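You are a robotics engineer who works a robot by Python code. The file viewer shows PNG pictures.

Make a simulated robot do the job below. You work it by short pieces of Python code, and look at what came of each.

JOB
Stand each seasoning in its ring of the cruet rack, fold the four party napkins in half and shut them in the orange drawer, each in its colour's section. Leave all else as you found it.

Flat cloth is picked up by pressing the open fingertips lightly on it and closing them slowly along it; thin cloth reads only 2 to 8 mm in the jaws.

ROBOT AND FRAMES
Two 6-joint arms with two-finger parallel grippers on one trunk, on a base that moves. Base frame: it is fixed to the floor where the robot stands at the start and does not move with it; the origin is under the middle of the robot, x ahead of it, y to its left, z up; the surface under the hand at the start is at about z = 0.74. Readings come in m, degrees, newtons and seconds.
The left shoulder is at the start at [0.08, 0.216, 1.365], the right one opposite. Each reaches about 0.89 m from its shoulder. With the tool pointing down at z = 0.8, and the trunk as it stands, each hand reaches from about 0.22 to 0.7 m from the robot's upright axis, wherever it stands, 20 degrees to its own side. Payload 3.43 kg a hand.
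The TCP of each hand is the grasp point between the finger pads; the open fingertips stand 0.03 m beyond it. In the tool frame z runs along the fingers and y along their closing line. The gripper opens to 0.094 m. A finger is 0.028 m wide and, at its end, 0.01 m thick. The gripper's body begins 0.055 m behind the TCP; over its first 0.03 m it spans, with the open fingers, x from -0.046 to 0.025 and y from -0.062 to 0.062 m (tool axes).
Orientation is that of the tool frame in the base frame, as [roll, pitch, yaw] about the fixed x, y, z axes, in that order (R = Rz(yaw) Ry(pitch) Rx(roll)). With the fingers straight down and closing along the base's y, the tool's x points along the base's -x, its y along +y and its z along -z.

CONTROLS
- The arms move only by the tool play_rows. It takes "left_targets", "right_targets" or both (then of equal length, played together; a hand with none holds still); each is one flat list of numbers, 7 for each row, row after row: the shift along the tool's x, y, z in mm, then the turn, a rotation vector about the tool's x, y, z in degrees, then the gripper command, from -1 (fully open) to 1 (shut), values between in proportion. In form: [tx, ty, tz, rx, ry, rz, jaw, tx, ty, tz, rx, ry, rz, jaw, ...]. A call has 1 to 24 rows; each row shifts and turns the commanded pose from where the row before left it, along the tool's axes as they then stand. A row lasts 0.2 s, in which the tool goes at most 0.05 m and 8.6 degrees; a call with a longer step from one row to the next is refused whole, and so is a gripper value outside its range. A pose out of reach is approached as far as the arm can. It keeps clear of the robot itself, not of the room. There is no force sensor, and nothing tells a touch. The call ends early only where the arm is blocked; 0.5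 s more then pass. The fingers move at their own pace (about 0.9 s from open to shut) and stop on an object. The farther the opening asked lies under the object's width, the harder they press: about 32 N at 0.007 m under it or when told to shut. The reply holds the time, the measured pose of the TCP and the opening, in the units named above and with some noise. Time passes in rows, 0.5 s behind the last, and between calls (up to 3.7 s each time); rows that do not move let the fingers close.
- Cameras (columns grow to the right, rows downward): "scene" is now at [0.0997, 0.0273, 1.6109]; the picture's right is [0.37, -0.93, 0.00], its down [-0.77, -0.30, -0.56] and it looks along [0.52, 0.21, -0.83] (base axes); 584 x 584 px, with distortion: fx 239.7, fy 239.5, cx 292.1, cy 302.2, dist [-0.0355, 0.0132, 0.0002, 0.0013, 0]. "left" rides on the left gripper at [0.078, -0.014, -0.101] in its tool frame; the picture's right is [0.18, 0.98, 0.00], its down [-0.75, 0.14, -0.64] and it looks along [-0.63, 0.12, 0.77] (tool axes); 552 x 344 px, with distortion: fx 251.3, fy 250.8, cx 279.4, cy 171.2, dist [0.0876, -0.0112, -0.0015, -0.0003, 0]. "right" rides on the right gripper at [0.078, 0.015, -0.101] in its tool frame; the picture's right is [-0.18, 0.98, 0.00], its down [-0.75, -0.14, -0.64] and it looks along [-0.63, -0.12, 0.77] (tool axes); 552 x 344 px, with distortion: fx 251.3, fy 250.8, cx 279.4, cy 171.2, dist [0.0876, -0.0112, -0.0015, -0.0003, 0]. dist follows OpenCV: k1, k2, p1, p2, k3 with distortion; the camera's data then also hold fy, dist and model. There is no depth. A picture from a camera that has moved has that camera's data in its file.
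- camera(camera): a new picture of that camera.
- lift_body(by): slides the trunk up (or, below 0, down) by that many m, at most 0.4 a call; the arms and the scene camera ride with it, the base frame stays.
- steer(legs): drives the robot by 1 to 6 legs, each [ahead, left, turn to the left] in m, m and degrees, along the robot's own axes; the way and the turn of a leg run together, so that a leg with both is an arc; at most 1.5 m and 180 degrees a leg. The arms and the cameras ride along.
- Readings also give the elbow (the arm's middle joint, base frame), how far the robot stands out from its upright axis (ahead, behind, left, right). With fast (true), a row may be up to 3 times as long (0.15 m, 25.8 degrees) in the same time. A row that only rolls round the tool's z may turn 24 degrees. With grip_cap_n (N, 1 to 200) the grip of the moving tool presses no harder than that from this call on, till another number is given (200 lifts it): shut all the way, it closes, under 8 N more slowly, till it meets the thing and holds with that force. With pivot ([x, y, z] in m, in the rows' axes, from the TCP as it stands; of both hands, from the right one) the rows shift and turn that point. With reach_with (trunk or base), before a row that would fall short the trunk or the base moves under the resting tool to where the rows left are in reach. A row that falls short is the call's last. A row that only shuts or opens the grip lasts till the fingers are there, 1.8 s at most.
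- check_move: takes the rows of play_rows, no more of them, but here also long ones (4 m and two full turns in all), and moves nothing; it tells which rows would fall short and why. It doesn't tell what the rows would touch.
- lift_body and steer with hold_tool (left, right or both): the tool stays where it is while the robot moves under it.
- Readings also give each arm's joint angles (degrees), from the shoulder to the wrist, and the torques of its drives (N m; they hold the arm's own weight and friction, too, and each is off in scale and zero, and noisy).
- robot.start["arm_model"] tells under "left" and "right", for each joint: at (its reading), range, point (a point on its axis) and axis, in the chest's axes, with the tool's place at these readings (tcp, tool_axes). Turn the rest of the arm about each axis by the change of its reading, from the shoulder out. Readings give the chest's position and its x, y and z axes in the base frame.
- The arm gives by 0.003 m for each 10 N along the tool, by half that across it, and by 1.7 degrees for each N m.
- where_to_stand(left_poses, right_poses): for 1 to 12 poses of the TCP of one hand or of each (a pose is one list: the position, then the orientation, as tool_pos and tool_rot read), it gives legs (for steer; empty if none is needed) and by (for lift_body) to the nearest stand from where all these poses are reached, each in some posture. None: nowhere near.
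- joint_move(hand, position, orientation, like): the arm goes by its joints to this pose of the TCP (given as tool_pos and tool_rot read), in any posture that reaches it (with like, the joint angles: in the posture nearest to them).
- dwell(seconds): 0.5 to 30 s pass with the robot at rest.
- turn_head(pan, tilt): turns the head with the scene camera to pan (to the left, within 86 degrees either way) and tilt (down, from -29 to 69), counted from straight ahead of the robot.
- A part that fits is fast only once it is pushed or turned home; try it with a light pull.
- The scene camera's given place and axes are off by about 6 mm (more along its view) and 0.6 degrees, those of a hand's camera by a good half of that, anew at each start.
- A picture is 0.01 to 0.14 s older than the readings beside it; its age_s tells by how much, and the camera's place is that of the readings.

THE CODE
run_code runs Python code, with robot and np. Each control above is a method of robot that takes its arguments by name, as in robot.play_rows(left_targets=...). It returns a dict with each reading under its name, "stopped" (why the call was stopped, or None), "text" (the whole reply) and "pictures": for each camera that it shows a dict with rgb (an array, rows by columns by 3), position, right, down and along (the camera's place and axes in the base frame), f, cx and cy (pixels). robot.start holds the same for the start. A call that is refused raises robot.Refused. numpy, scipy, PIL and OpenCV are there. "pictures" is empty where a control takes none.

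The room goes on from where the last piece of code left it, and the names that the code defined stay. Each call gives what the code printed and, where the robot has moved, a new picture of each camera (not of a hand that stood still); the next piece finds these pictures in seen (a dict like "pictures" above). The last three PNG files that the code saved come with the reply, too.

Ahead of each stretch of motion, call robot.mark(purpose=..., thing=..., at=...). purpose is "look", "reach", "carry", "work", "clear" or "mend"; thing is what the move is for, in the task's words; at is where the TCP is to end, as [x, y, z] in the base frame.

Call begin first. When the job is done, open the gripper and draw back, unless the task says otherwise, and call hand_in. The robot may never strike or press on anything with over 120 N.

Request:
begin()

```text
The code runs in /workdir/runs/start0.
t: 0.0
left_tool_pos: [0.4707, 0.3079, 0.9103]
left_tool_rot: [180.0, 0.0, -179.9]
left_gripper_width: 0.0942
left_joint angles: [13.3, 9.6, 0.0, 105.3, 0.0, -115.0, -13.3]
left_joint torques: [-0.12, 12.41, -0.29, 6.49, 0.06, 0.0, -0.05]
left_elbow: [0.1767, 0.2382, 1.0143]
right_tool_pos: [0.3836, -0.0745, 0.8775]
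right_tool_rot: [180.0, 0.0, 180.0]
right_gripper_width: 0.0942
right_joint angles: [-25.1, -1.9, 0.0, 113.4, 0.0, -111.4, 25.1]
right_joint torques: [-0.38, 8.62, -0.45, 6.08, 0.07, 0.07, 0.0]
right_elbow: [0.1018, -0.2051, 1.0049]
trunk travel left (down, up): [-0.697, 0.143]
robot x, y, heading: [-0.0016, -0.0012, -0.1]
stands out: [0.518, 0.332, 0.37, 0.309]
chest position: [0.0011, 0.0004, 1.3645]
chest axes: [[1.0, 0.0, -0.0002], [0.0, 1.0, 0.0], [0.0002, 0.0, 1.0]]
head pan, tilt: [21.5, 55.8]
at 0 s; pictures: scene, right, left
```

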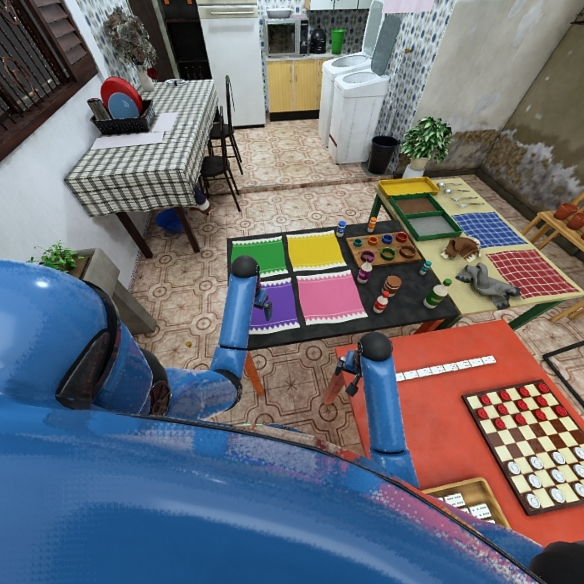

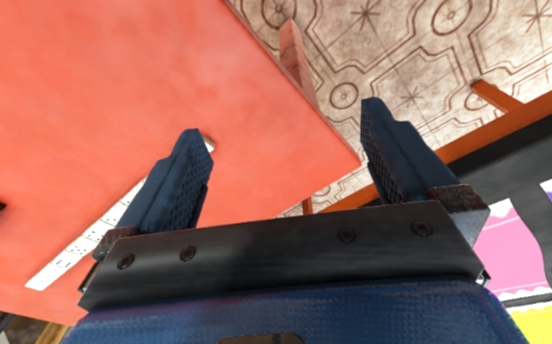

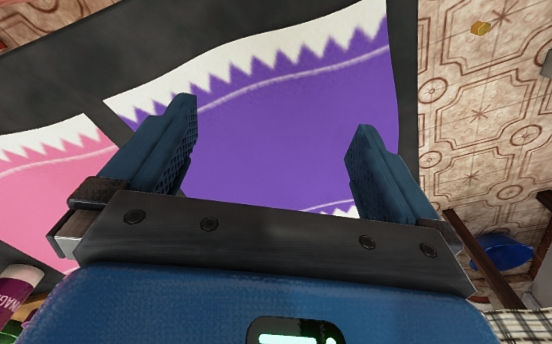

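```python
from PIL import Image
import cv2, json
st=robot.start
print(st.keys())
print(st['arm_model'])
p=st['pictures']['scene']
print({k:v for k,v in p.items() if k!='rgb'})
def crop(pic,x0,y0,x1,y1,s,name):
    im=Image.fromarray(np.asarray(pic['rgb']).astype(np.uint8)).crop((x0,y0,x1,y1)).resize((int((x1-x0)*s),int((y1-y0)*s)),Image.BICUBIC)
    im.save(name)
crop(p,210,160,584,370,3.5,'a.png')
crop(p,320,200,470,330,7,'b.png')
```

```text
dict_keys(['stopped', 'text', 't', 'left_tool_pos', 'left_tool_rot', 'left_gripper_width', 'left_joint angles', 'left_joint torques', 'left_elbow', 'right_tool_pos', 'right_tool_rot', 'right_gripper_width', 'right_joint angles', 'right_joint torques', 'right_elbow', 'trunk travel left (down, up)', 'robot x, y, heading', 'stands out', 'chest position', 'chest axes', 'head pan, tilt', 'pictures', 'arm_model'])
{'left': {'at': [13.26, 9.65, 0.0, 105.31, 0.0, -114.97, -13.26], 'range': [[-107.0, 107.0], [-66.0, 124.0], [0.0, 0.0], [2.0, 147.0], [-164.0, 164.0], [-115.0, 115.0], [-172.0, 172.0]], 'point': [[0.0797, 0.2156, 0.1021], [0.0798, 0.2156, 0.0002], [0.0975, 0.2198, -0.107], [0.1745, 0.2379, -0.3509], [0.2793, 0.2626, -0.3415], [0.4699, 0.3075, -0.2503], [0.4699, 0.3075, -0.3203]], 'axis': [[-0.0002, 0.0, 1.0], [0.2294, -0.9733, 0.0], [0.0, 0.0, 0.0], [0.2294, -0.9733, 0.0], [-0.8823, -0.208, -0.4222], [0.2294, -0.9733, 0.0], [-0.0001, -0.0001, 1.0]], 'slides': [False, False, False, False, False, False, False], 'tcp': [0.4699, 0.3075, -0.4553], 'tool_axes': [[-1.0, 0.0, -0.0001], [0.0, 1.0, 0.0001], [0.0001, 0.0001, -1.0]]}, 'right': {'at': [-25.11, -1.91, 0.0, 113.36, 0.0, -111.45, 25.11], 'range': [[-107.0, 107.0], [-66.0, 124.0], [0.0, 0.0], [2.0, 147.0], [-164.0, 164.0], [-115.0, 115.0], [-172.0, 172.0]], 'point': [[0.0797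, -0.2157, 0.1021], [0.0798, -0.2157, 0.0002], [0.0765, -0.2172, -0.1085], [0.1024, -0.2051, -0.3633], [0.2003, -0.1592, -0.3605], [0.3823, -0.074, -0.2815], [0.3823, -0.074, -0.3515]], 'axis': [[0.0002, 0.0, -1.0], [0.4243, -0.9055, 0.0], [0.0, 0.0, 0.0], [0.4243, -0.9055, 0.0], [0.8428, 0.3949, 0.3658], [0.4243, -0.9055, 0.0001], [0.0002, 0.0, -1.0]], 'slides': [False, False, False, False, False, False, False], 'tcp': [0.3823, -0.074, -0.4865], 'tool_axes': [[-1.0, 0.0001, -0.0002], [0.0001, 1.0, 0.0], [0.0002, 0.0, -1.0]]}}
{'position': array([0.0997, 0.0273, 1.6109]), 'right': array([ 0.3658, -0.9307,  0.    ]), 'down': array([-0.7698, -0.3026, -0.562 ]), 'along': array([ 0.523 ,  0.2056, -0.8271]), 'f': 239.7, 'cx': 292.1, 'cy': 302.2, 'fy': 239.5, 'dist': array([-0.0355,  0.0132,  0.0002,  0.0013,  0.    ]), 'model': 'radial', 'age_s': 0.04}
at 0 s; pictures: a.png, b.png
```

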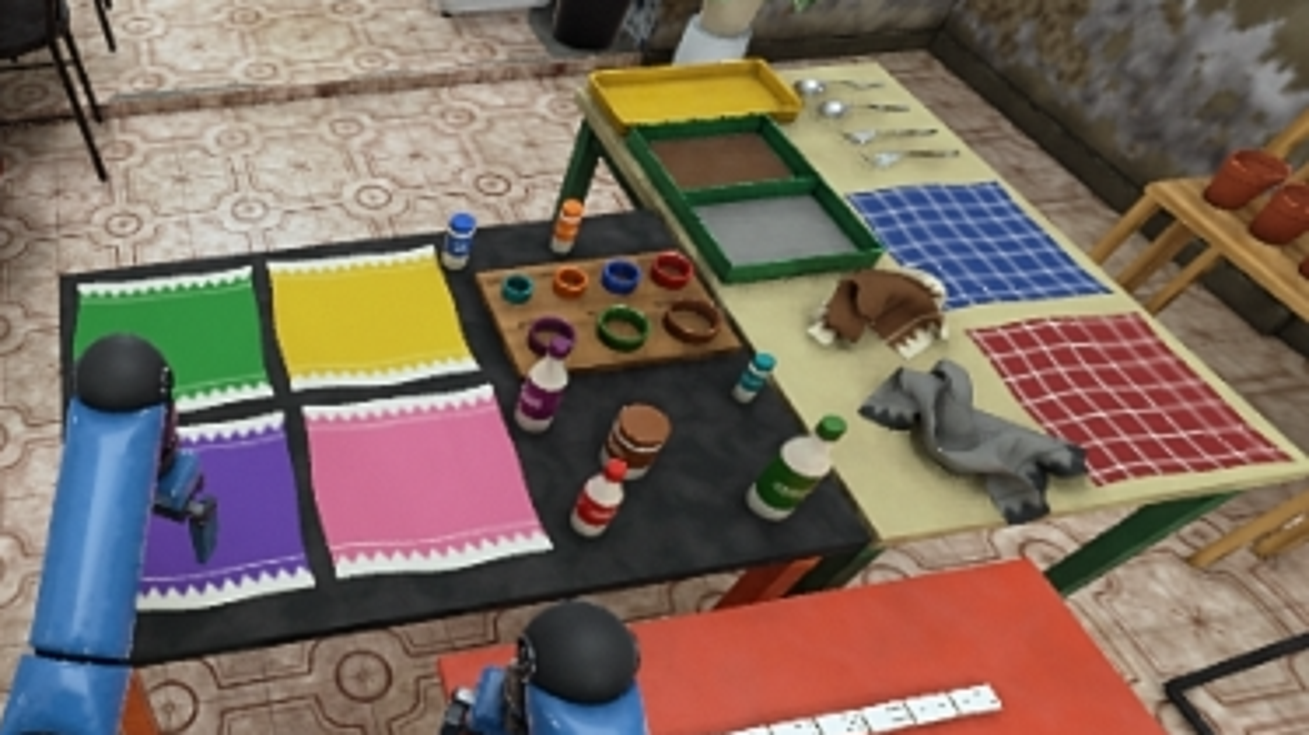

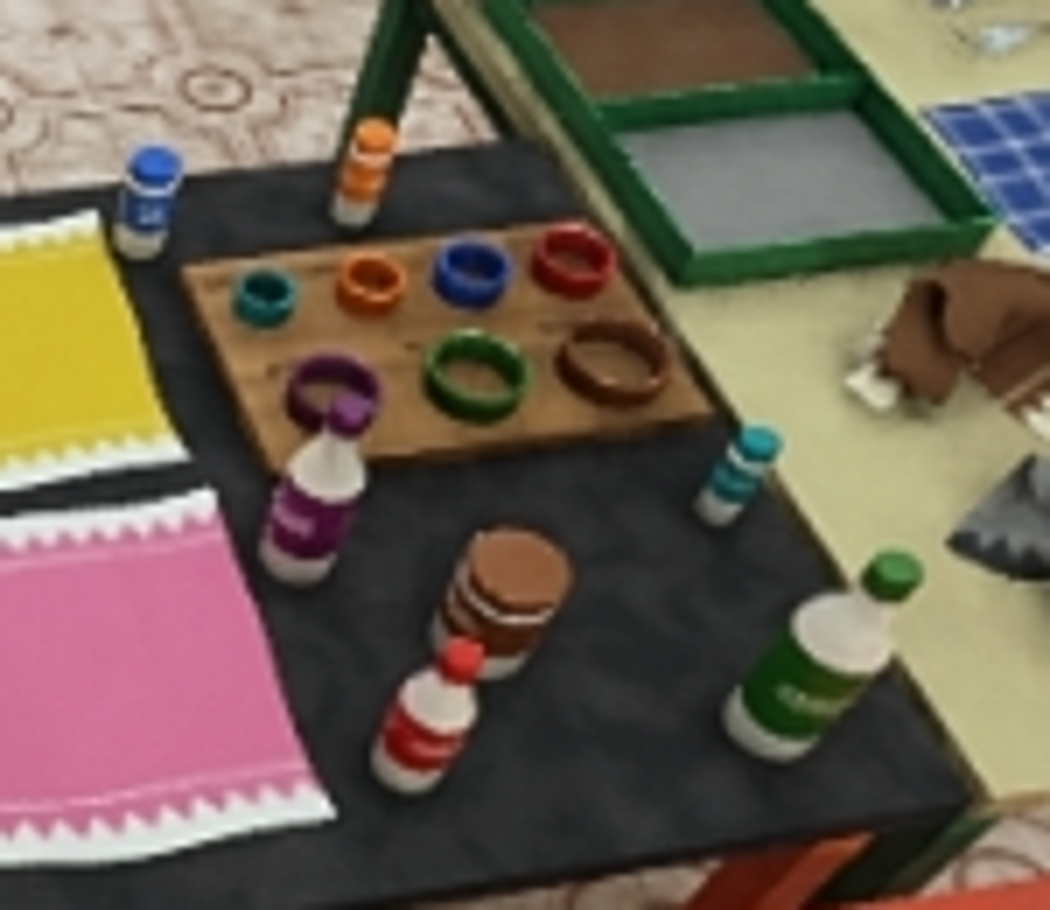

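```python
from scipy.spatial.transform import Rotation as Rot
def K_of(p): return np.array([[p['f'],0,p['cx']],[0,p.get('fy',p['f']),p['cy']],[0,0,1]],float)
def Rc(p): return np.stack([p['right'],p['down'],p['along']],1)
def ray(p,u,v):
    n=cv2.undistortPointsIter(np.array([[[u,v]]],float),K_of(p),np.array(p['dist'],float),None,None,(3,50,1e-9))[0,0]
    d=Rc(p)@np.array([n[0],n[1],1.]); return d/np.linalg.norm(d)
def onz(p,u,v,z):
    d=ray(p,u,v); o=np.array(p['position']); return o+d*(z-o[2])/d[2]
def proj(p,P):
    P=np.atleast_2d(np.array(P,float)); q=(P-np.array(p['position']))@Rc(p)
    uv,_=cv2.projectPoints(q,np.zeros(3),np.zeros(3),K_of(p),np.array(p['dist'],float)); return uv[:,0]
def tri(obs):
    A=np.zeros((3,3));b=np.zeros(3)
    for p,u,v in obs:
        d=ray(p,u,v);M=np.eye(3)-np.outer(d,d);A+=M;b+=M@np.array(p['position'])
    X=np.linalg.solve(A,b); return X,[np.round(proj(p,X)[0]-[u,v],1) for p,u,v in obs]
def ortho(p,x0,x1,y0,y1,z,res,name=None,grid=0.05):
    # picture: up = +x, left = +y
    xs=np.arange(x1,x0,-res); ys=np.arange(y1,y0,-res)
    X,Y=np.meshgrid(xs,ys,indexing='ij'); P=np.stack([X.ravel(),Y.ravel(),np.full(X.size,z)],1)
    uv=proj(p,P).reshape(len(xs),len(ys),2).astype(np.float32)
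    im=cv2.remap(np.ascontiguousarray(p['rgb']).astype(np.uint8),uv[...,0],uv[...,1],cv2.INTER_CUBIC)
    if name:
        o=im.copy()
        if grid:
            for gx in np.arange(np.ceil(x0/grid)*grid,x1,grid):
                r=int(round((x1-gx)/res)); ov=o.copy(); cv2.line(ov,(0,r),(o.shape[1],r),(0,255,255),1); o=cv2.addWeighted(ov,.35,o,.65,0); cv2.putText(o,'%.2f'%gx,(2,r-2),0,.4,(255,255,255),1)
            for gy in np.arange(np.ceil(y0/grid)*grid,y1,grid):
                c=int(round((y1-gy)/res)); ov=o.copy(); cv2.line(ov,(c,0),(c,o.shape[0]),(0,255,255),1); o=cv2.addWeighted(ov,.35,o,.65,0); cv2.putText(o,'%.2f'%gy,(c+2,12),0,.4,(255,255,255),1)
        Image.fromarray(o).save(name)
    return im
S0=st['pictures']['scene'];L0=st['pictures']['left'];R0=st['pictures']['right']
ortho(S0,0.0,1.6,-1.2,0.9,0.74,0.0018,'a.png',0.1)
crop(R0,0,0,552,344,2.5,'b.png')
crop(L0,0,0,552,344,2.5,'c.png')
```

```text
at 0 s; pictures: a.png, b.png, c.png
```

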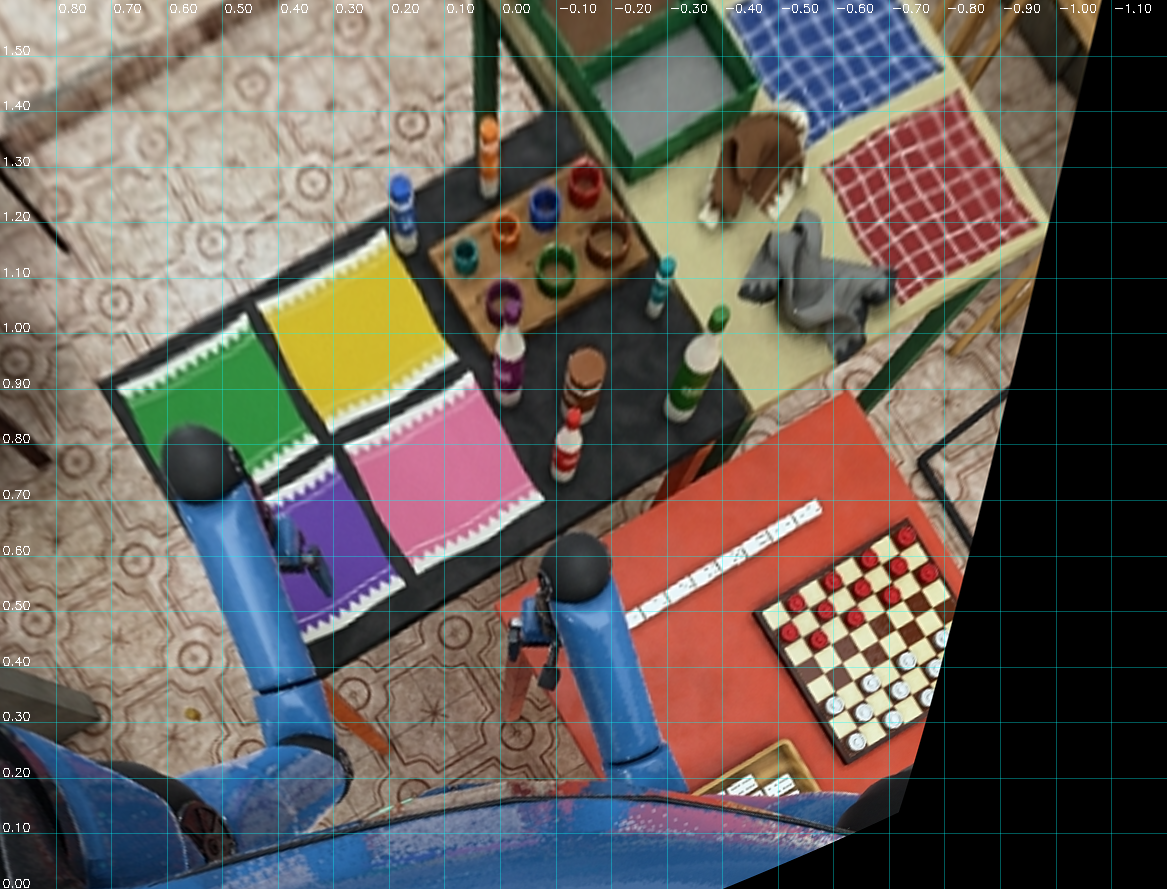

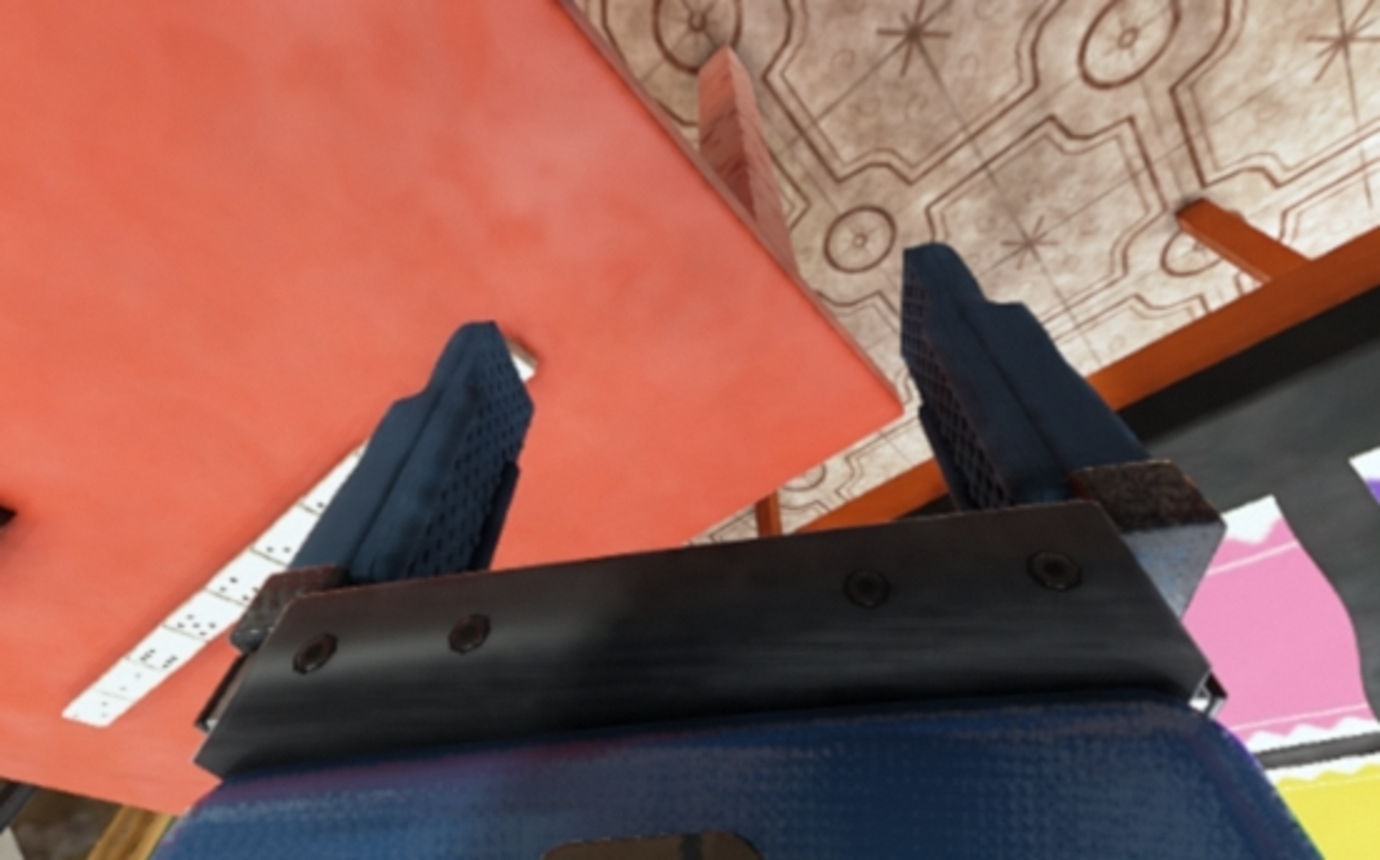

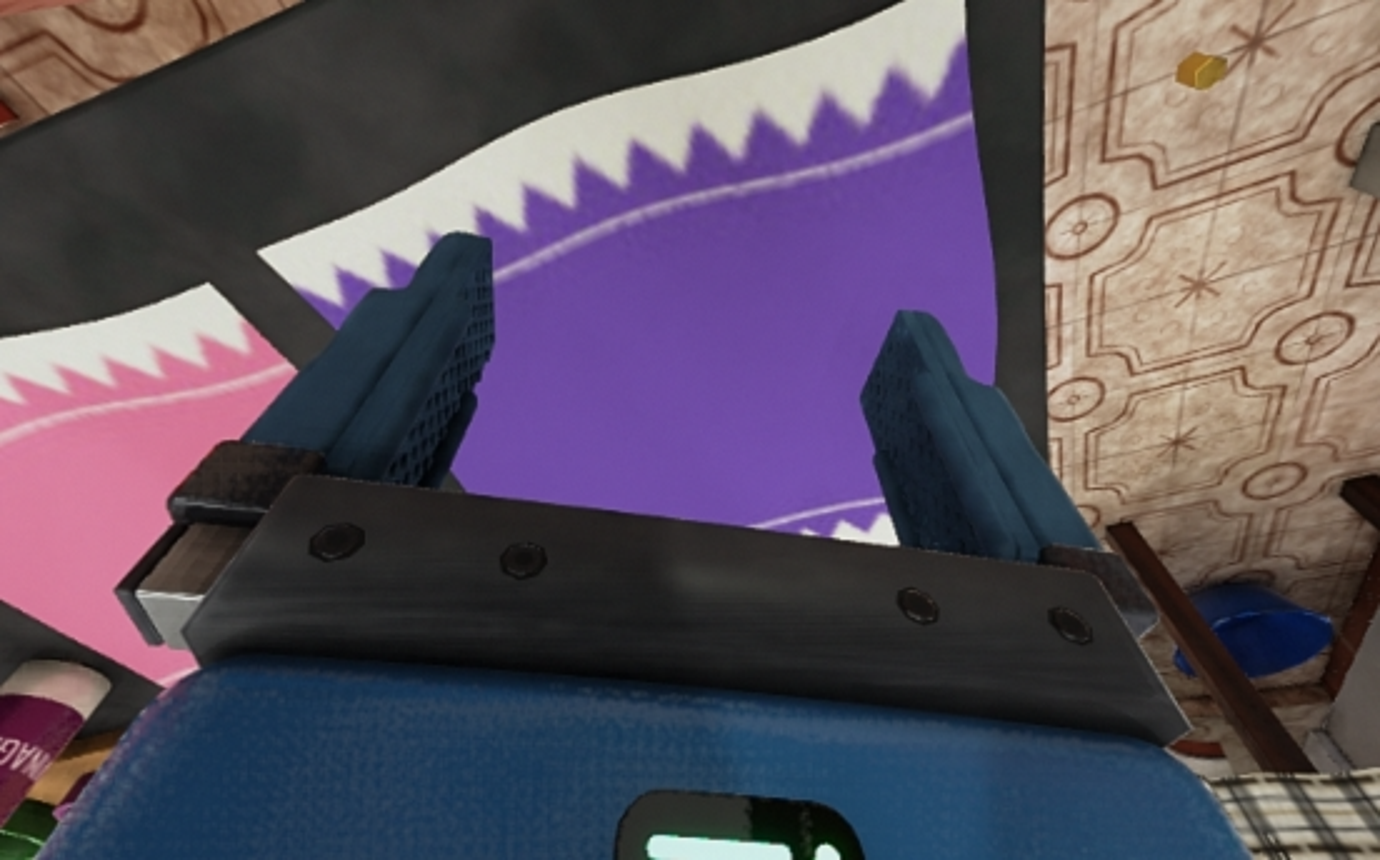

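```python
robot.mark(purpose="look",thing="orange drawer",at=[0.4707,0.3079,0.9103])
r=robot.turn_head(pan=80,tilt=35); print(r['text']); print(r['pictures'].keys())
P1=robot.camera(camera='scene')['pictures']['scene']; crop(P1,0,0,584,584,2,'a.png')
r=robot.turn_head(pan=-75,tilt=35)
P2=robot.camera(camera='scene')['pictures']['scene']; crop(P2,0,0,584,584,2,'b.png')
```

```text
t: 1.7
left_tool_pos: [0.4707, 0.3079, 0.9103]
left_tool_rot: [180.0, 0.0, -179.9]
left_gripper_width: 0.0942
left_joint angles: [13.3, 9.6, 0.0, 105.3, 0.0, -115.0, -13.3]
left_joint torques: [-0.11, 12.5, -0.53, 6.56, 0.04, -0.01, -0.03]
left_elbow: [0.1767, 0.2382, 1.0143]
right_tool_pos: [0.3836, -0.0745, 0.8775]
right_tool_rot: [180.0, 0.0, 180.0]
right_gripper_width: 0.0942
right_joint angles: [-25.1, -1.9, 0.0, 113.4, 0.0, -111.4, 25.1]
right_joint torques: [-0.36, 8.47, -0.5, 6.06, 0.05, 0.07, 0.01]
right_elbow: [0.1018, -0.2051, 1.0049]
trunk travel left (down, up): [-0.697, 0.143]
robot x, y, heading: [-0.0016, -0.0012, -0.1]
stands out: [0.518, 0.332, 0.37, 0.309]
chest position: [0.0011, 0.0004, 1.3645]
chest axes: [[1.0, 0.0, -0.0002], [0.0, 1.0, 0.0], [0.0002, 0.0, 1.0]]
head pan, tilt: [80.0, 35.0]
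dict_keys([])
at 4 s; pictures: scene, a.png, b.png
```

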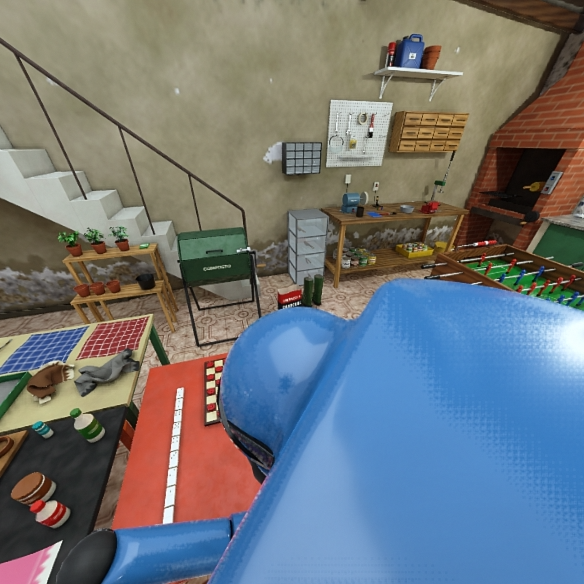

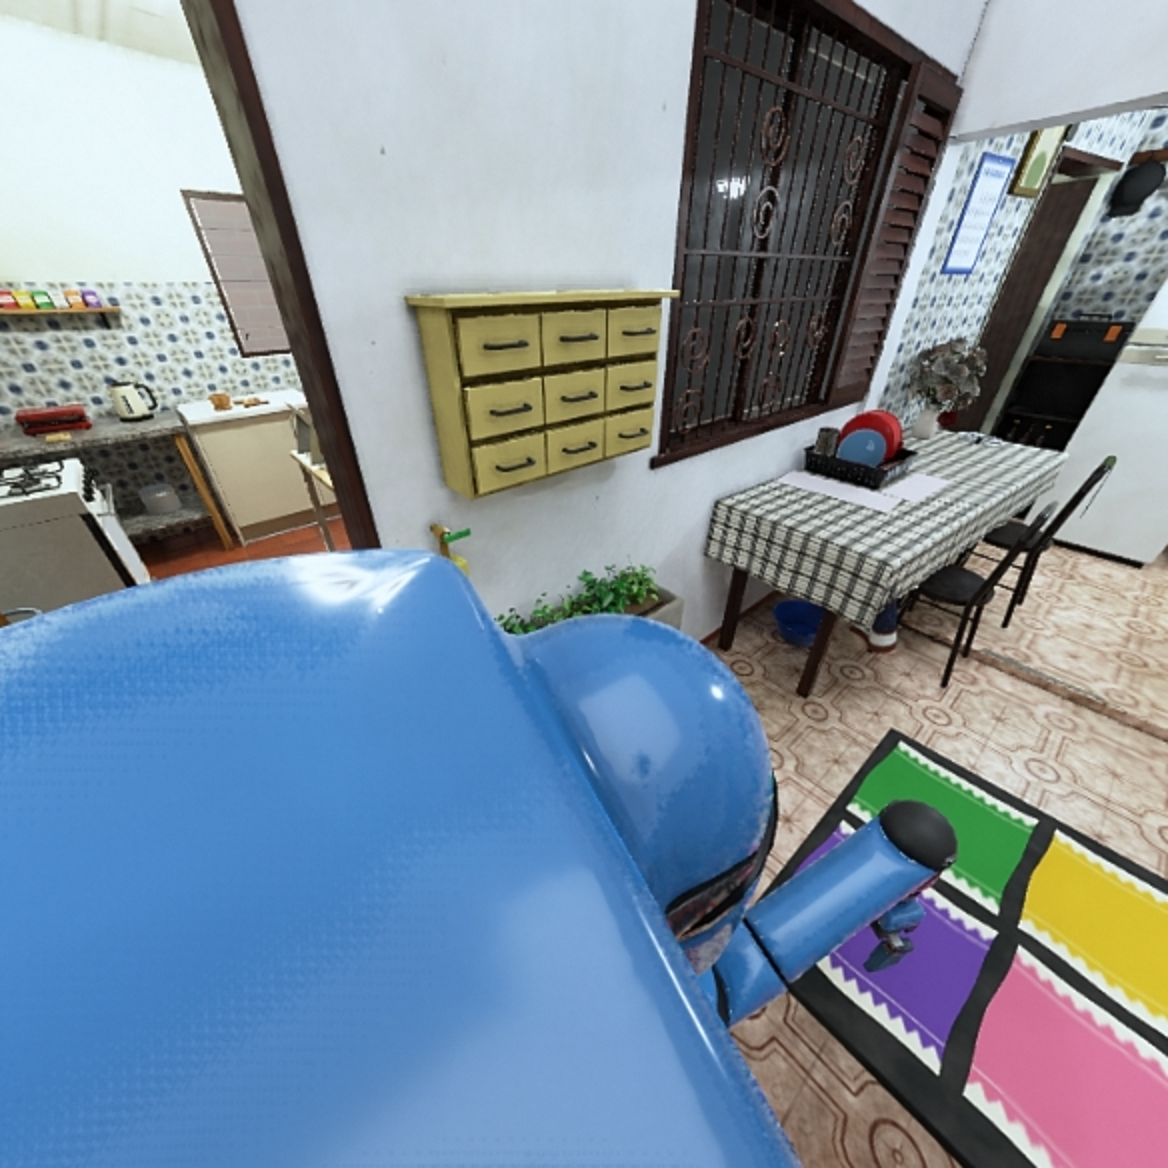

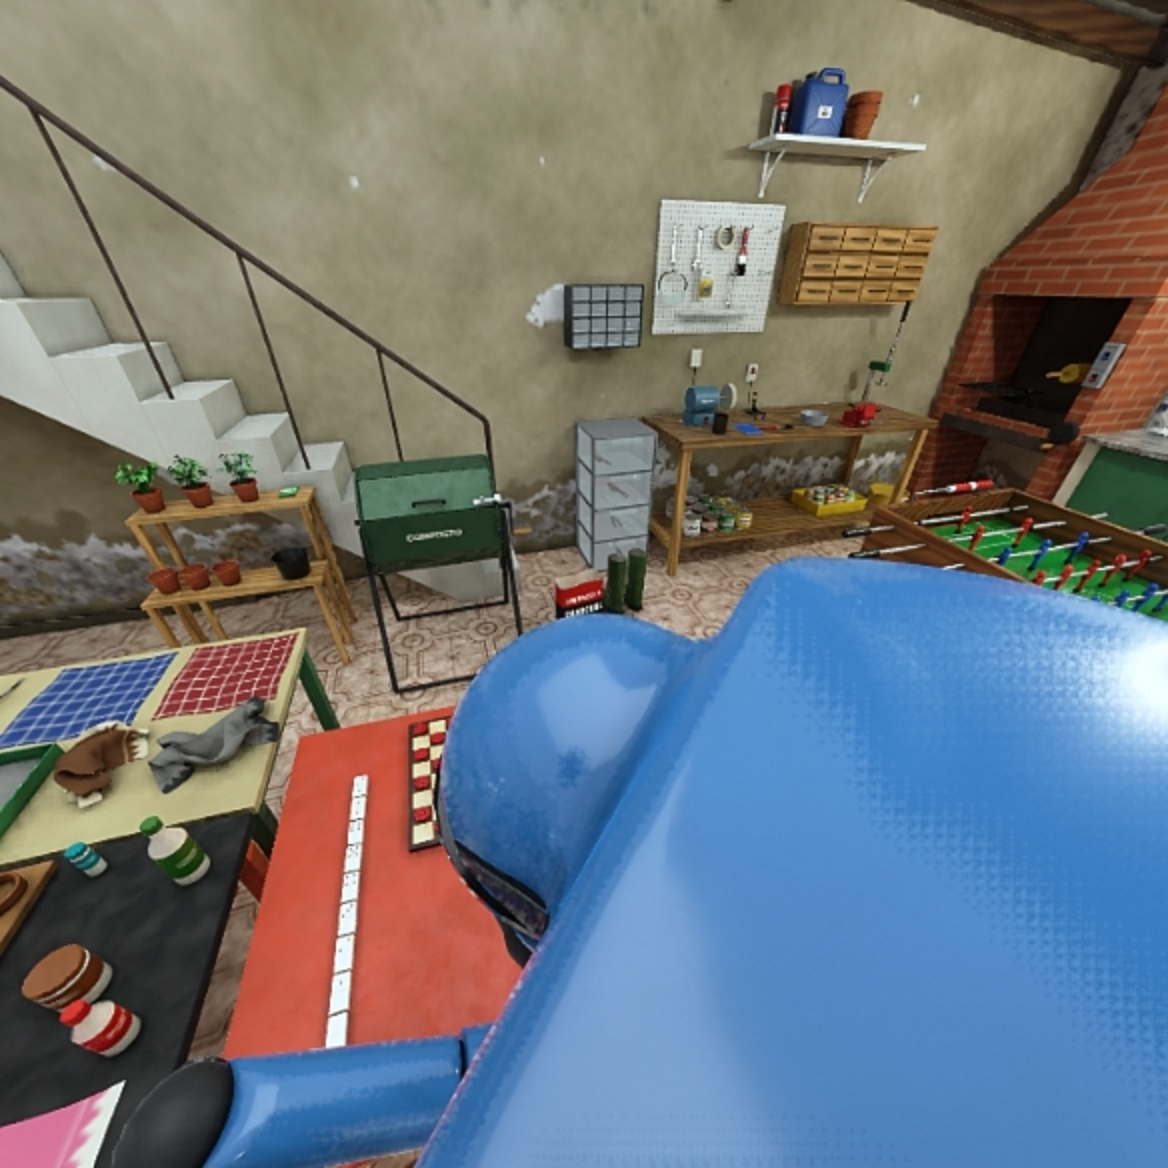

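```python
ortho(S0,-0.5,3.5,-1.5,2.5,0.0,0.004,'a.png',0.25)
ortho(P1,-1.0,3.0,-0.5,3.5,0.0,0.004,'b.png',0.25)
for nm,(u,v) in dict(far_left=(227.5,238.5),near_right=(458.5,315),near_l=(248,349),far_right=(397,220)).items(): print(nm,onz(S0,u,v,0.74))
print('cheq',onz(S0,65,180,.76),onz(S0,190,175,.76),onz(S0,215,80,.76))
print('cheq legs',onz(S0,150,258,0),onz(S0,197,254,0),'chair',onz(S0,240,211,0),onz(S0,208,212,0))
print('planter foot',onz(S0,153,333,0))
print('step',onz(S0,240,194,0),onz(S0,380,181,0))
print('legs',onz(S0,262,396,0),onz(S0,328,404,0))
```

```text
far_left [0.91007409 0.72091524 0.74      ]
near_right [ 0.84960555 -0.44440132  0.74      ]
near_l [0.38275923 0.32290474 0.74      ]
far_right [ 1.40921335 -0.11061172  0.74      ]
cheq [1.01073183 2.05934303 0.76      ] [1.36618837 1.28114082 0.76      ] [3.39253806 2.35412595 0.76      ]
cheq legs [1.09727287 1.86180266 0.        ] [1.30332676e+00 1.47163527e+00 2.22044605e-16] chair [2.04401188 1.4119881  0.        ] [1.90164732 1.73652692 0.        ]
planter foot [0.47122569 1.30429488 0.        ]
step [2.33913781 1.57365433 0.        ] [3.2431563 0.074477  0.       ]
legs [0.36621993 0.34098417 0.        ] [ 0.47520235 -0.06900486  0.        ]
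at 4 s; pictures: a.png, b.png
```

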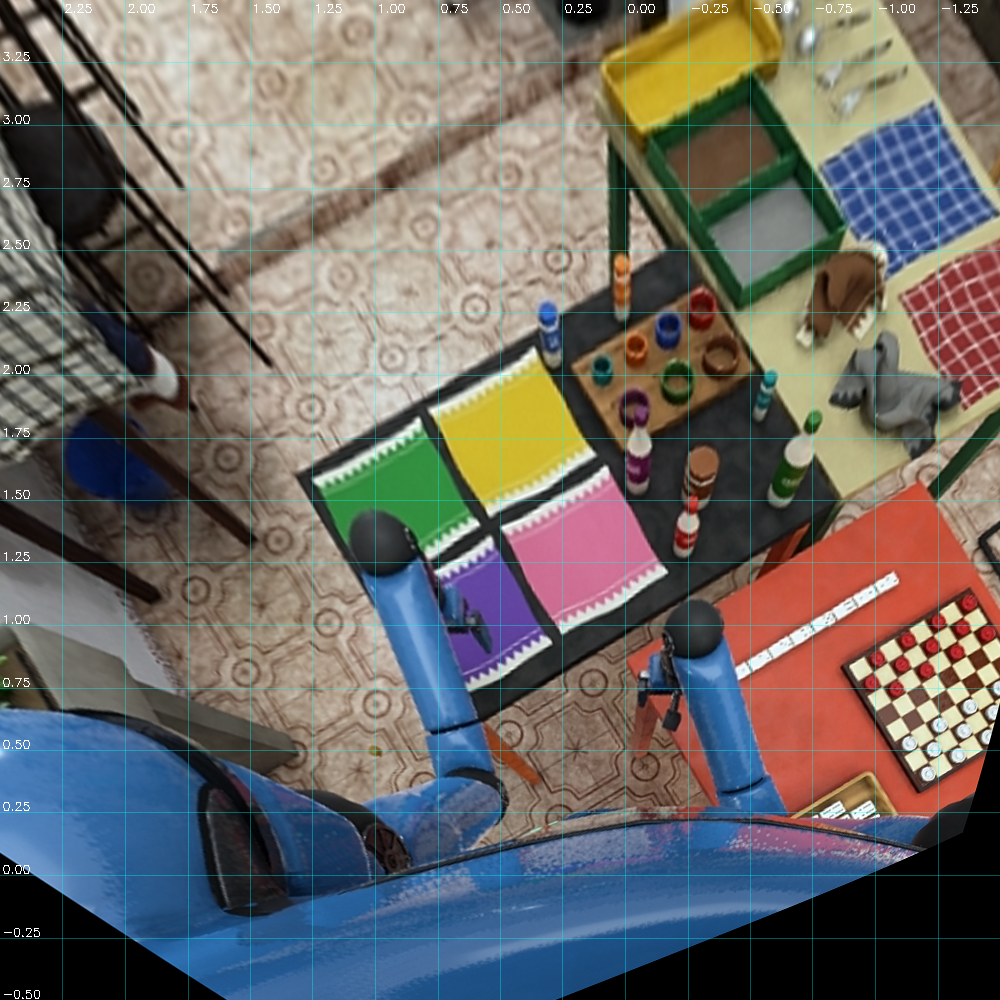

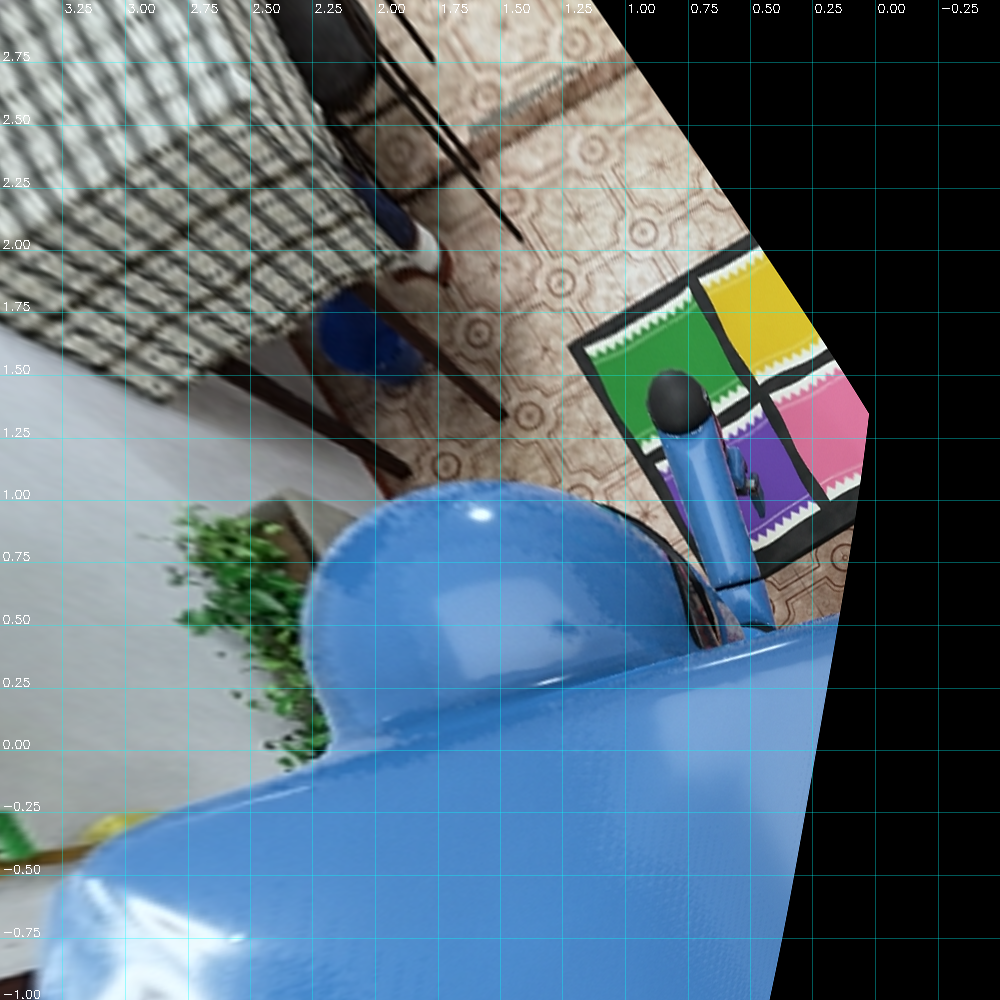

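```python
crop(S0,0,170,290,420,4,'a.png')
crop(L0,400,0,552,344,4,'b.png')
print('red corner',tri([(S0,336.5,347.5),(R0,361.5,165)]))
print('leg foot',tri([(S0,262,396),(R0,474,84)]))
print('purple corner',tri([(S0,300.3,327.5),(L0,103.5,100.5)]))
print('pink corner',tri([(S0,306.5,325),(L0,84,113.5)]), tri([(S0,306.5,325),(R0,509,198.5)]))
print('floor thing',tri([(S0,188,344.5),(L0,480,28.5)]))
print(P1['position'],P2['position'])
im=Image.fromarray(R0['rgb']).rotate(180).resize((1380,860),Image.BICUBIC); im.save('c.png')
```

```text
red corner (array([0.51781526, 0.00502765, 0.73240474]), [array([-0.2,  0.1]), array([-0.5,  0.5])])
leg foot (array([0.31589216, 0.12137132, 0.80287529]), [array([ 27.6, -16.5]), array([ 243. , -233.8])])
purple corner (array([0.51894002, 0.15808533, 0.79376504]), [array([ 0. , -0.1]), array([-0.1, -0.7])])
pink corner (array([0.53610441, 0.13917984, 0.79511953]), [array([-0. ,  0.1]), array([0.1, 0.5])]) (array([0.54364511, 0.1397131 , 0.78501545]), [array([ 0.4, -0.2]), array([ 1.3, -1.4])])
floor thing (array([0.47095655, 0.94878424, 0.08132818]), [array([0.1, 0.2]), array([0.3, 0.4])])
[0.0464 0.0915 1.6415] [ 0.0543 -0.0897  1.6416]
at 4 s; pictures: a.png, b.png, c.png
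```

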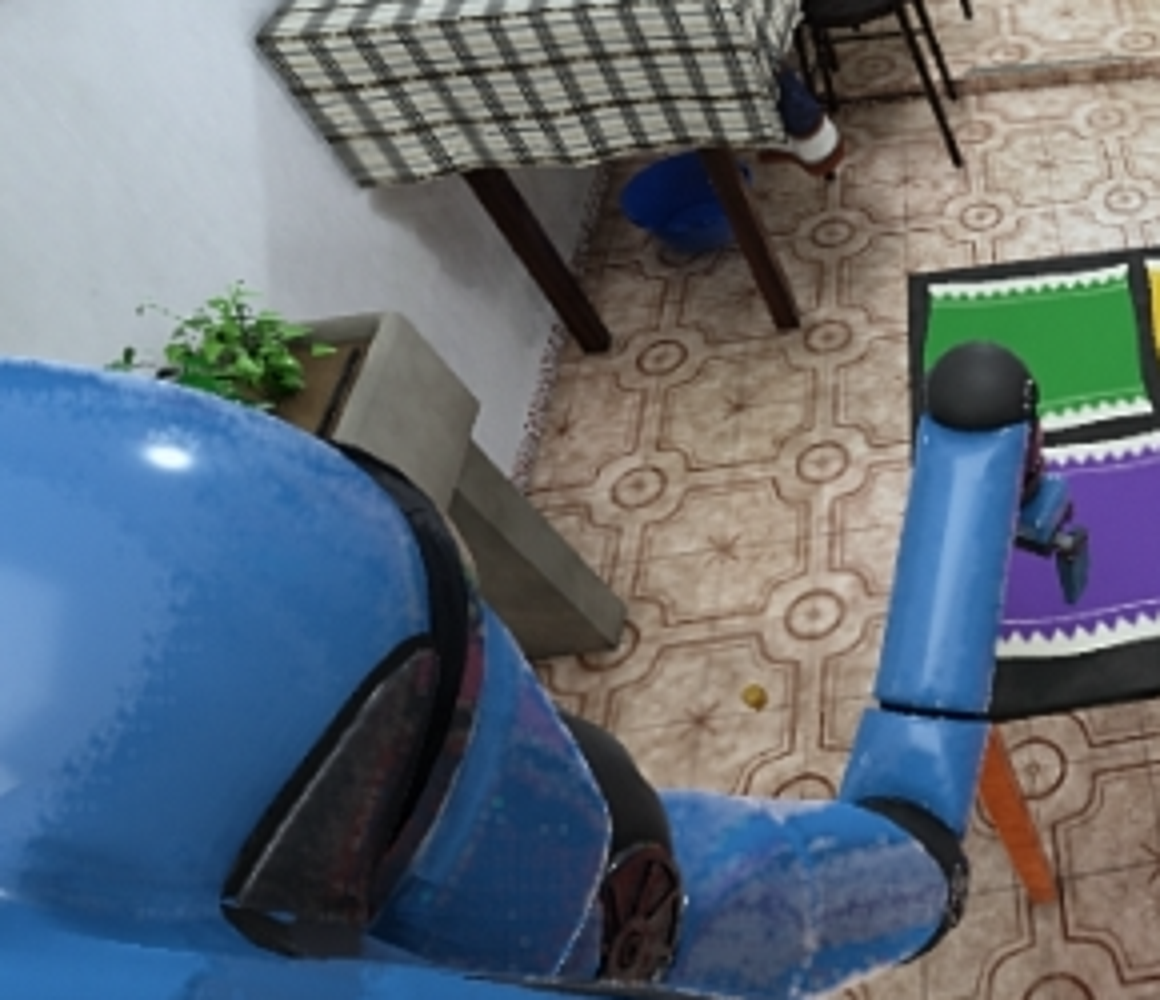

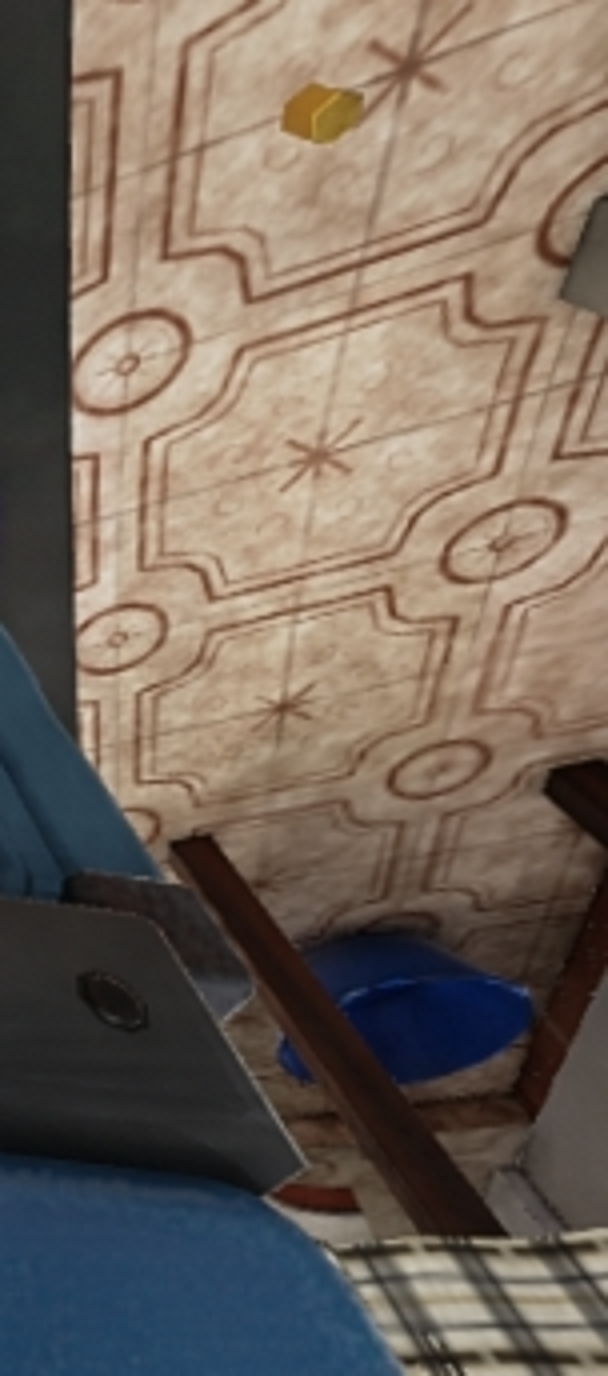

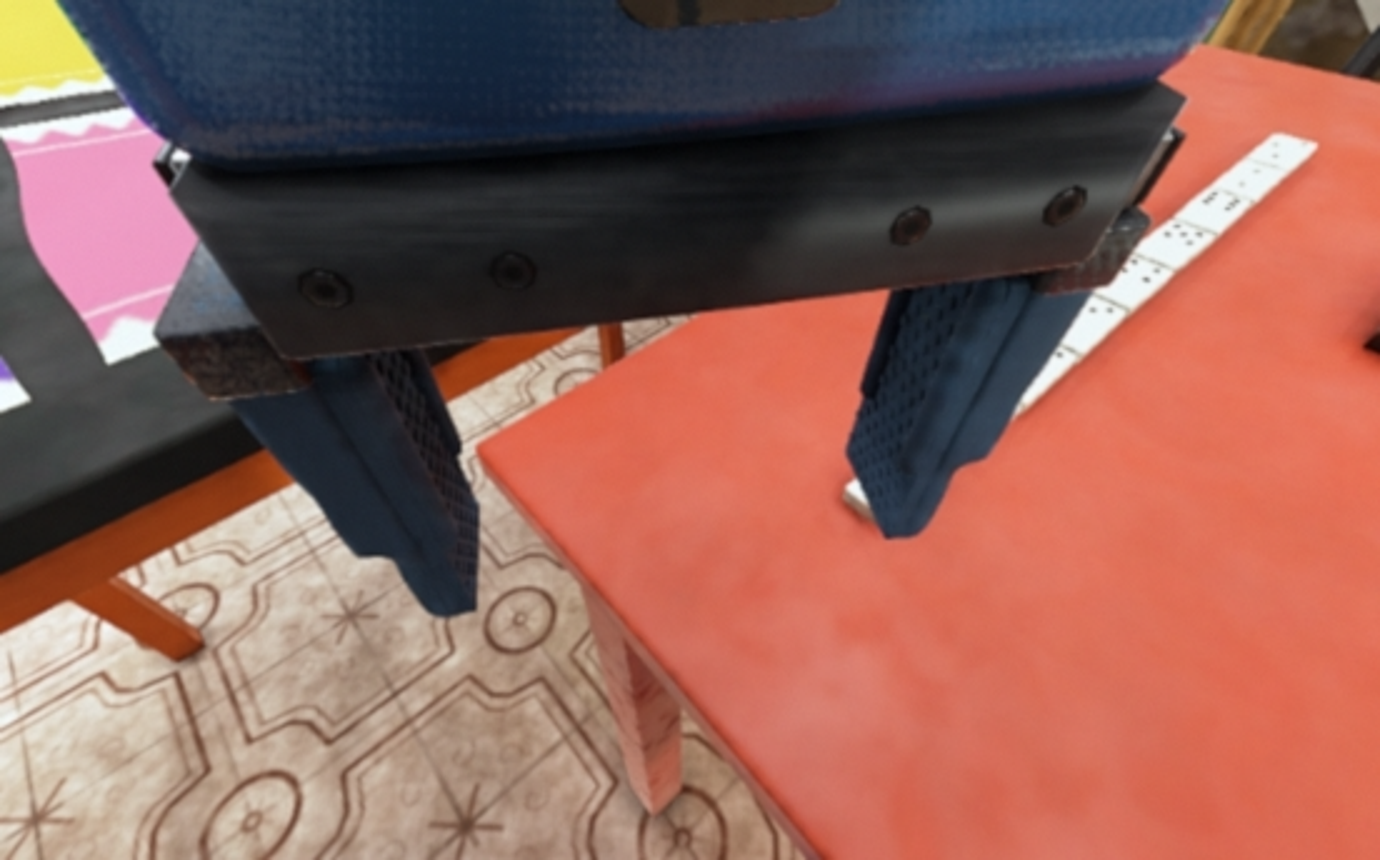

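```python
ZT=0.79
fl=onz(S0,227.5,238.5,ZT); nr=onz(S0,458.5,315,ZT); nl=onz(S0,248,349,ZT); fr=onz(S0,397,220,ZT)
print(fl,nr,nl,fr)
print('angles',np.degrees(np.arctan2(*(nr-nl)[1::-1]))+90,np.degrees(np.arctan2(*(fr-fl)[1::-1]))+90)
e1=onz(L0,417.5,0,ZT);e2=onz(L0,419,180,ZT);print('left edge',e1,e2,np.degrees(np.arctan2(*(e2-e1)[1::-1])))
TH=np.radians(30.5)
def room(P): return np.round([P[0]*np.cos(TH)+P[1]*np.sin(TH),-P[0]*np.sin(TH)+P[1]*np.cos(TH),P[2]],3)   # d (ahead), l (left)
for n,P in dict(fl=fl,nr=nr,nl=nl,fr=fr,e1=e1,e2=e2).items(): print(n,room(P))
for z in (0.6,0.7,0.8,0.9): print(z,'tub top corner',room(onz(S0,97,249,z)),'lower',room(onz(S0,119.5,272,z-0.25)))
print('tub foot',room(onz(S0,156.5,324,0)),room(onz(S0,153.5,333,0)),room(onz(S0,134,335,0)), room(onz(L0,540,74,0)))
print('wall',room(onz(S0,131,285,0)),room(onz(S0,143,240,0)))
print('cheq leg',room(onz(S0,199,252,0)),'cloth',[room(onz(S0,196,205,z)) for z in (.45,.5,.55,.6)],room(onz(S0,190,175,.76)))
print('chair',room(onz(S0,240,211,0)),'step',room(onz(S0,240,194,0)),room(onz(S0,380,181,0)))
print('thing',room(onz(S0,188,345,0)),room(onz(L0,478,30,0)))
print('leg',room(onz(S0,262,396,0)),room(onz(R0,474,84,0)),room(onz(S0,328,404,0)),room(onz(R0,291,20,0)),room([0.5178,0.005,0.73]))
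print('yg table',room(onz(S0,376,184,.79)),room(onz(S0,460,315,.79)),room(onz(S0,584,295,.79)),room(onz(S0,462,177,.79)))
```

```text
[0.86354899 0.68109349 0.79      ] [ 0.80655207 -0.41732006  0.79      ] [0.36650827 0.30593352 0.79      ] [ 1.33403174 -0.10269395  0.79      ]
angles 31.31727501528674 30.975057964896635
left edge [0.40126924 0.39257615 0.79      ] [0.55789257 0.48697523 0.79      ] 31.07796058679898
fl [1.09  0.149 0.79 ]
nr [ 0.483 -0.769  0.79 ]
nl [0.471 0.078 0.79 ]
fr [ 1.097 -0.766  0.79 ]
e1 [0.545 0.135 0.79 ]
e2 [0.728 0.136 0.79 ]
0.6 tub top corner [1.359 0.991 0.6  ] lower [1.395 1.008 0.35 ]
0.7 tub top corner [1.235 0.89  0.7  ] lower [1.292 0.926 0.45 ]
0.8 tub top corner [1.11 0.79 0.8 ] lower [1.189 0.844 0.55 ]
0.9 tub top corner [0.985 0.689 0.9  ] lower [1.087 0.762 0.65 ]
tub foot [1.144 0.87  0.   ] [1.067 0.881 0.   ] [1.073 1.026 0.   ] [1.171 0.844 0.   ]
wall [1.58  1.156 0.   ] [2.164 1.164 0.   ]
cheq leg [1.894 0.589 0.   ] cloth [array([1.958, 0.478, 0.45 ]), array([1.878, 0.456, 0.5  ]), array([1.798, 0.434, 0.55 ]), array([1.718, 0.413, 0.6  ])] [1.827 0.41  0.76 ]
chair [2.478 0.179 0.   ] step [2.814 0.169 0.   ] [ 2.832 -1.582  0.   ]
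thing [0.927 0.611 0.   ] [0.923 0.618 0.   ]
leg [0.489 0.108 0.   ] [1.01  0.093 0.   ] [ 0.374 -0.301  0.   ] [ 0.383 -0.285  0.   ] [ 0.449 -0.258  0.73 ]
yg table [ 1.462 -0.781  0.79 ] [ 0.482 -0.775  0.79 ] [ 0.49  -1.363  0.79 ] [ 1.464 -1.38   0.79 ]
at 4 s; pictures: none, as the robot has not moved
```

```python
TH=np.radians(31.1)
def Rz(t): return np.array([[np.cos(t),-np.sin(t),0],[np.sin(t),np.cos(t),0],[0,0,1]])
def inroom(p):
    q=dict(p); M=Rz(-TH)
    for k in ('position','right','down','along'): q[k]=M@np.array(p[k])
    return q
ortho(inroom(P2),-3,3,-4.5,0.5,0.0,0.005,'a.png',0.5)
for n,(u,v,z) in dict(comp_foot1=(198,346,0),comp_foot2=(262,333,0),stand_foot=(174,331,0),stand_foot2=(178,310,0),redc=(150,369,.735),yg=(152,314,.79),bag=(279,308,0),boots=(318,306,0),bench=(337,287,0),foos=(440,254,.85),foos2=(505,244,.85),foosh=(424,278,.85)).items(): print(n,room(onz(P2,u,v,z)))
for n,(u,v,z) in dict(comp=(546,357,0),comp2=(584,343,0),stand=(503,293,0),pot=(410,177,0),bin=(378,173,0),ygleg=(373,222,0)).items(): print(n,room(onz(S0,u,v,z)))
crop(P2,0,180,400,420,3.3,'b.png')
```

```text
comp_foot1 [ 0.413 -1.908  0.   ]
comp_foot2 [-0.208 -1.921  0.   ]
stand_foot [ 0.66  -2.199  0.   ]
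stand_foot2 [ 0.656 -2.572  0.   ]
redc [ 0.446 -1.004  0.735]
yg [ 0.485 -1.386  0.79 ]
bag [-0.473 -2.288  0.   ]
boots [-0.92  -2.201  0.   ]
bench [-1.315 -2.531  0.   ]
foos [-1.673 -1.52   0.85 ]
foos2 [-2.428 -1.545  0.85 ]
foosh [-1.255 -1.22   0.85 ]
comp [ 0.407 -1.922  0.   ]
comp2 [ 0.456 -2.281  0.   ]
stand [ 0.972 -1.992  0.   ]
pot [ 2.849 -2.034  0.   ]
bin [ 3.007 -1.66   0.   ]
ygleg [ 2.05  -1.229  0.   ]
at 4 s; pictures: a.png, b.png
```

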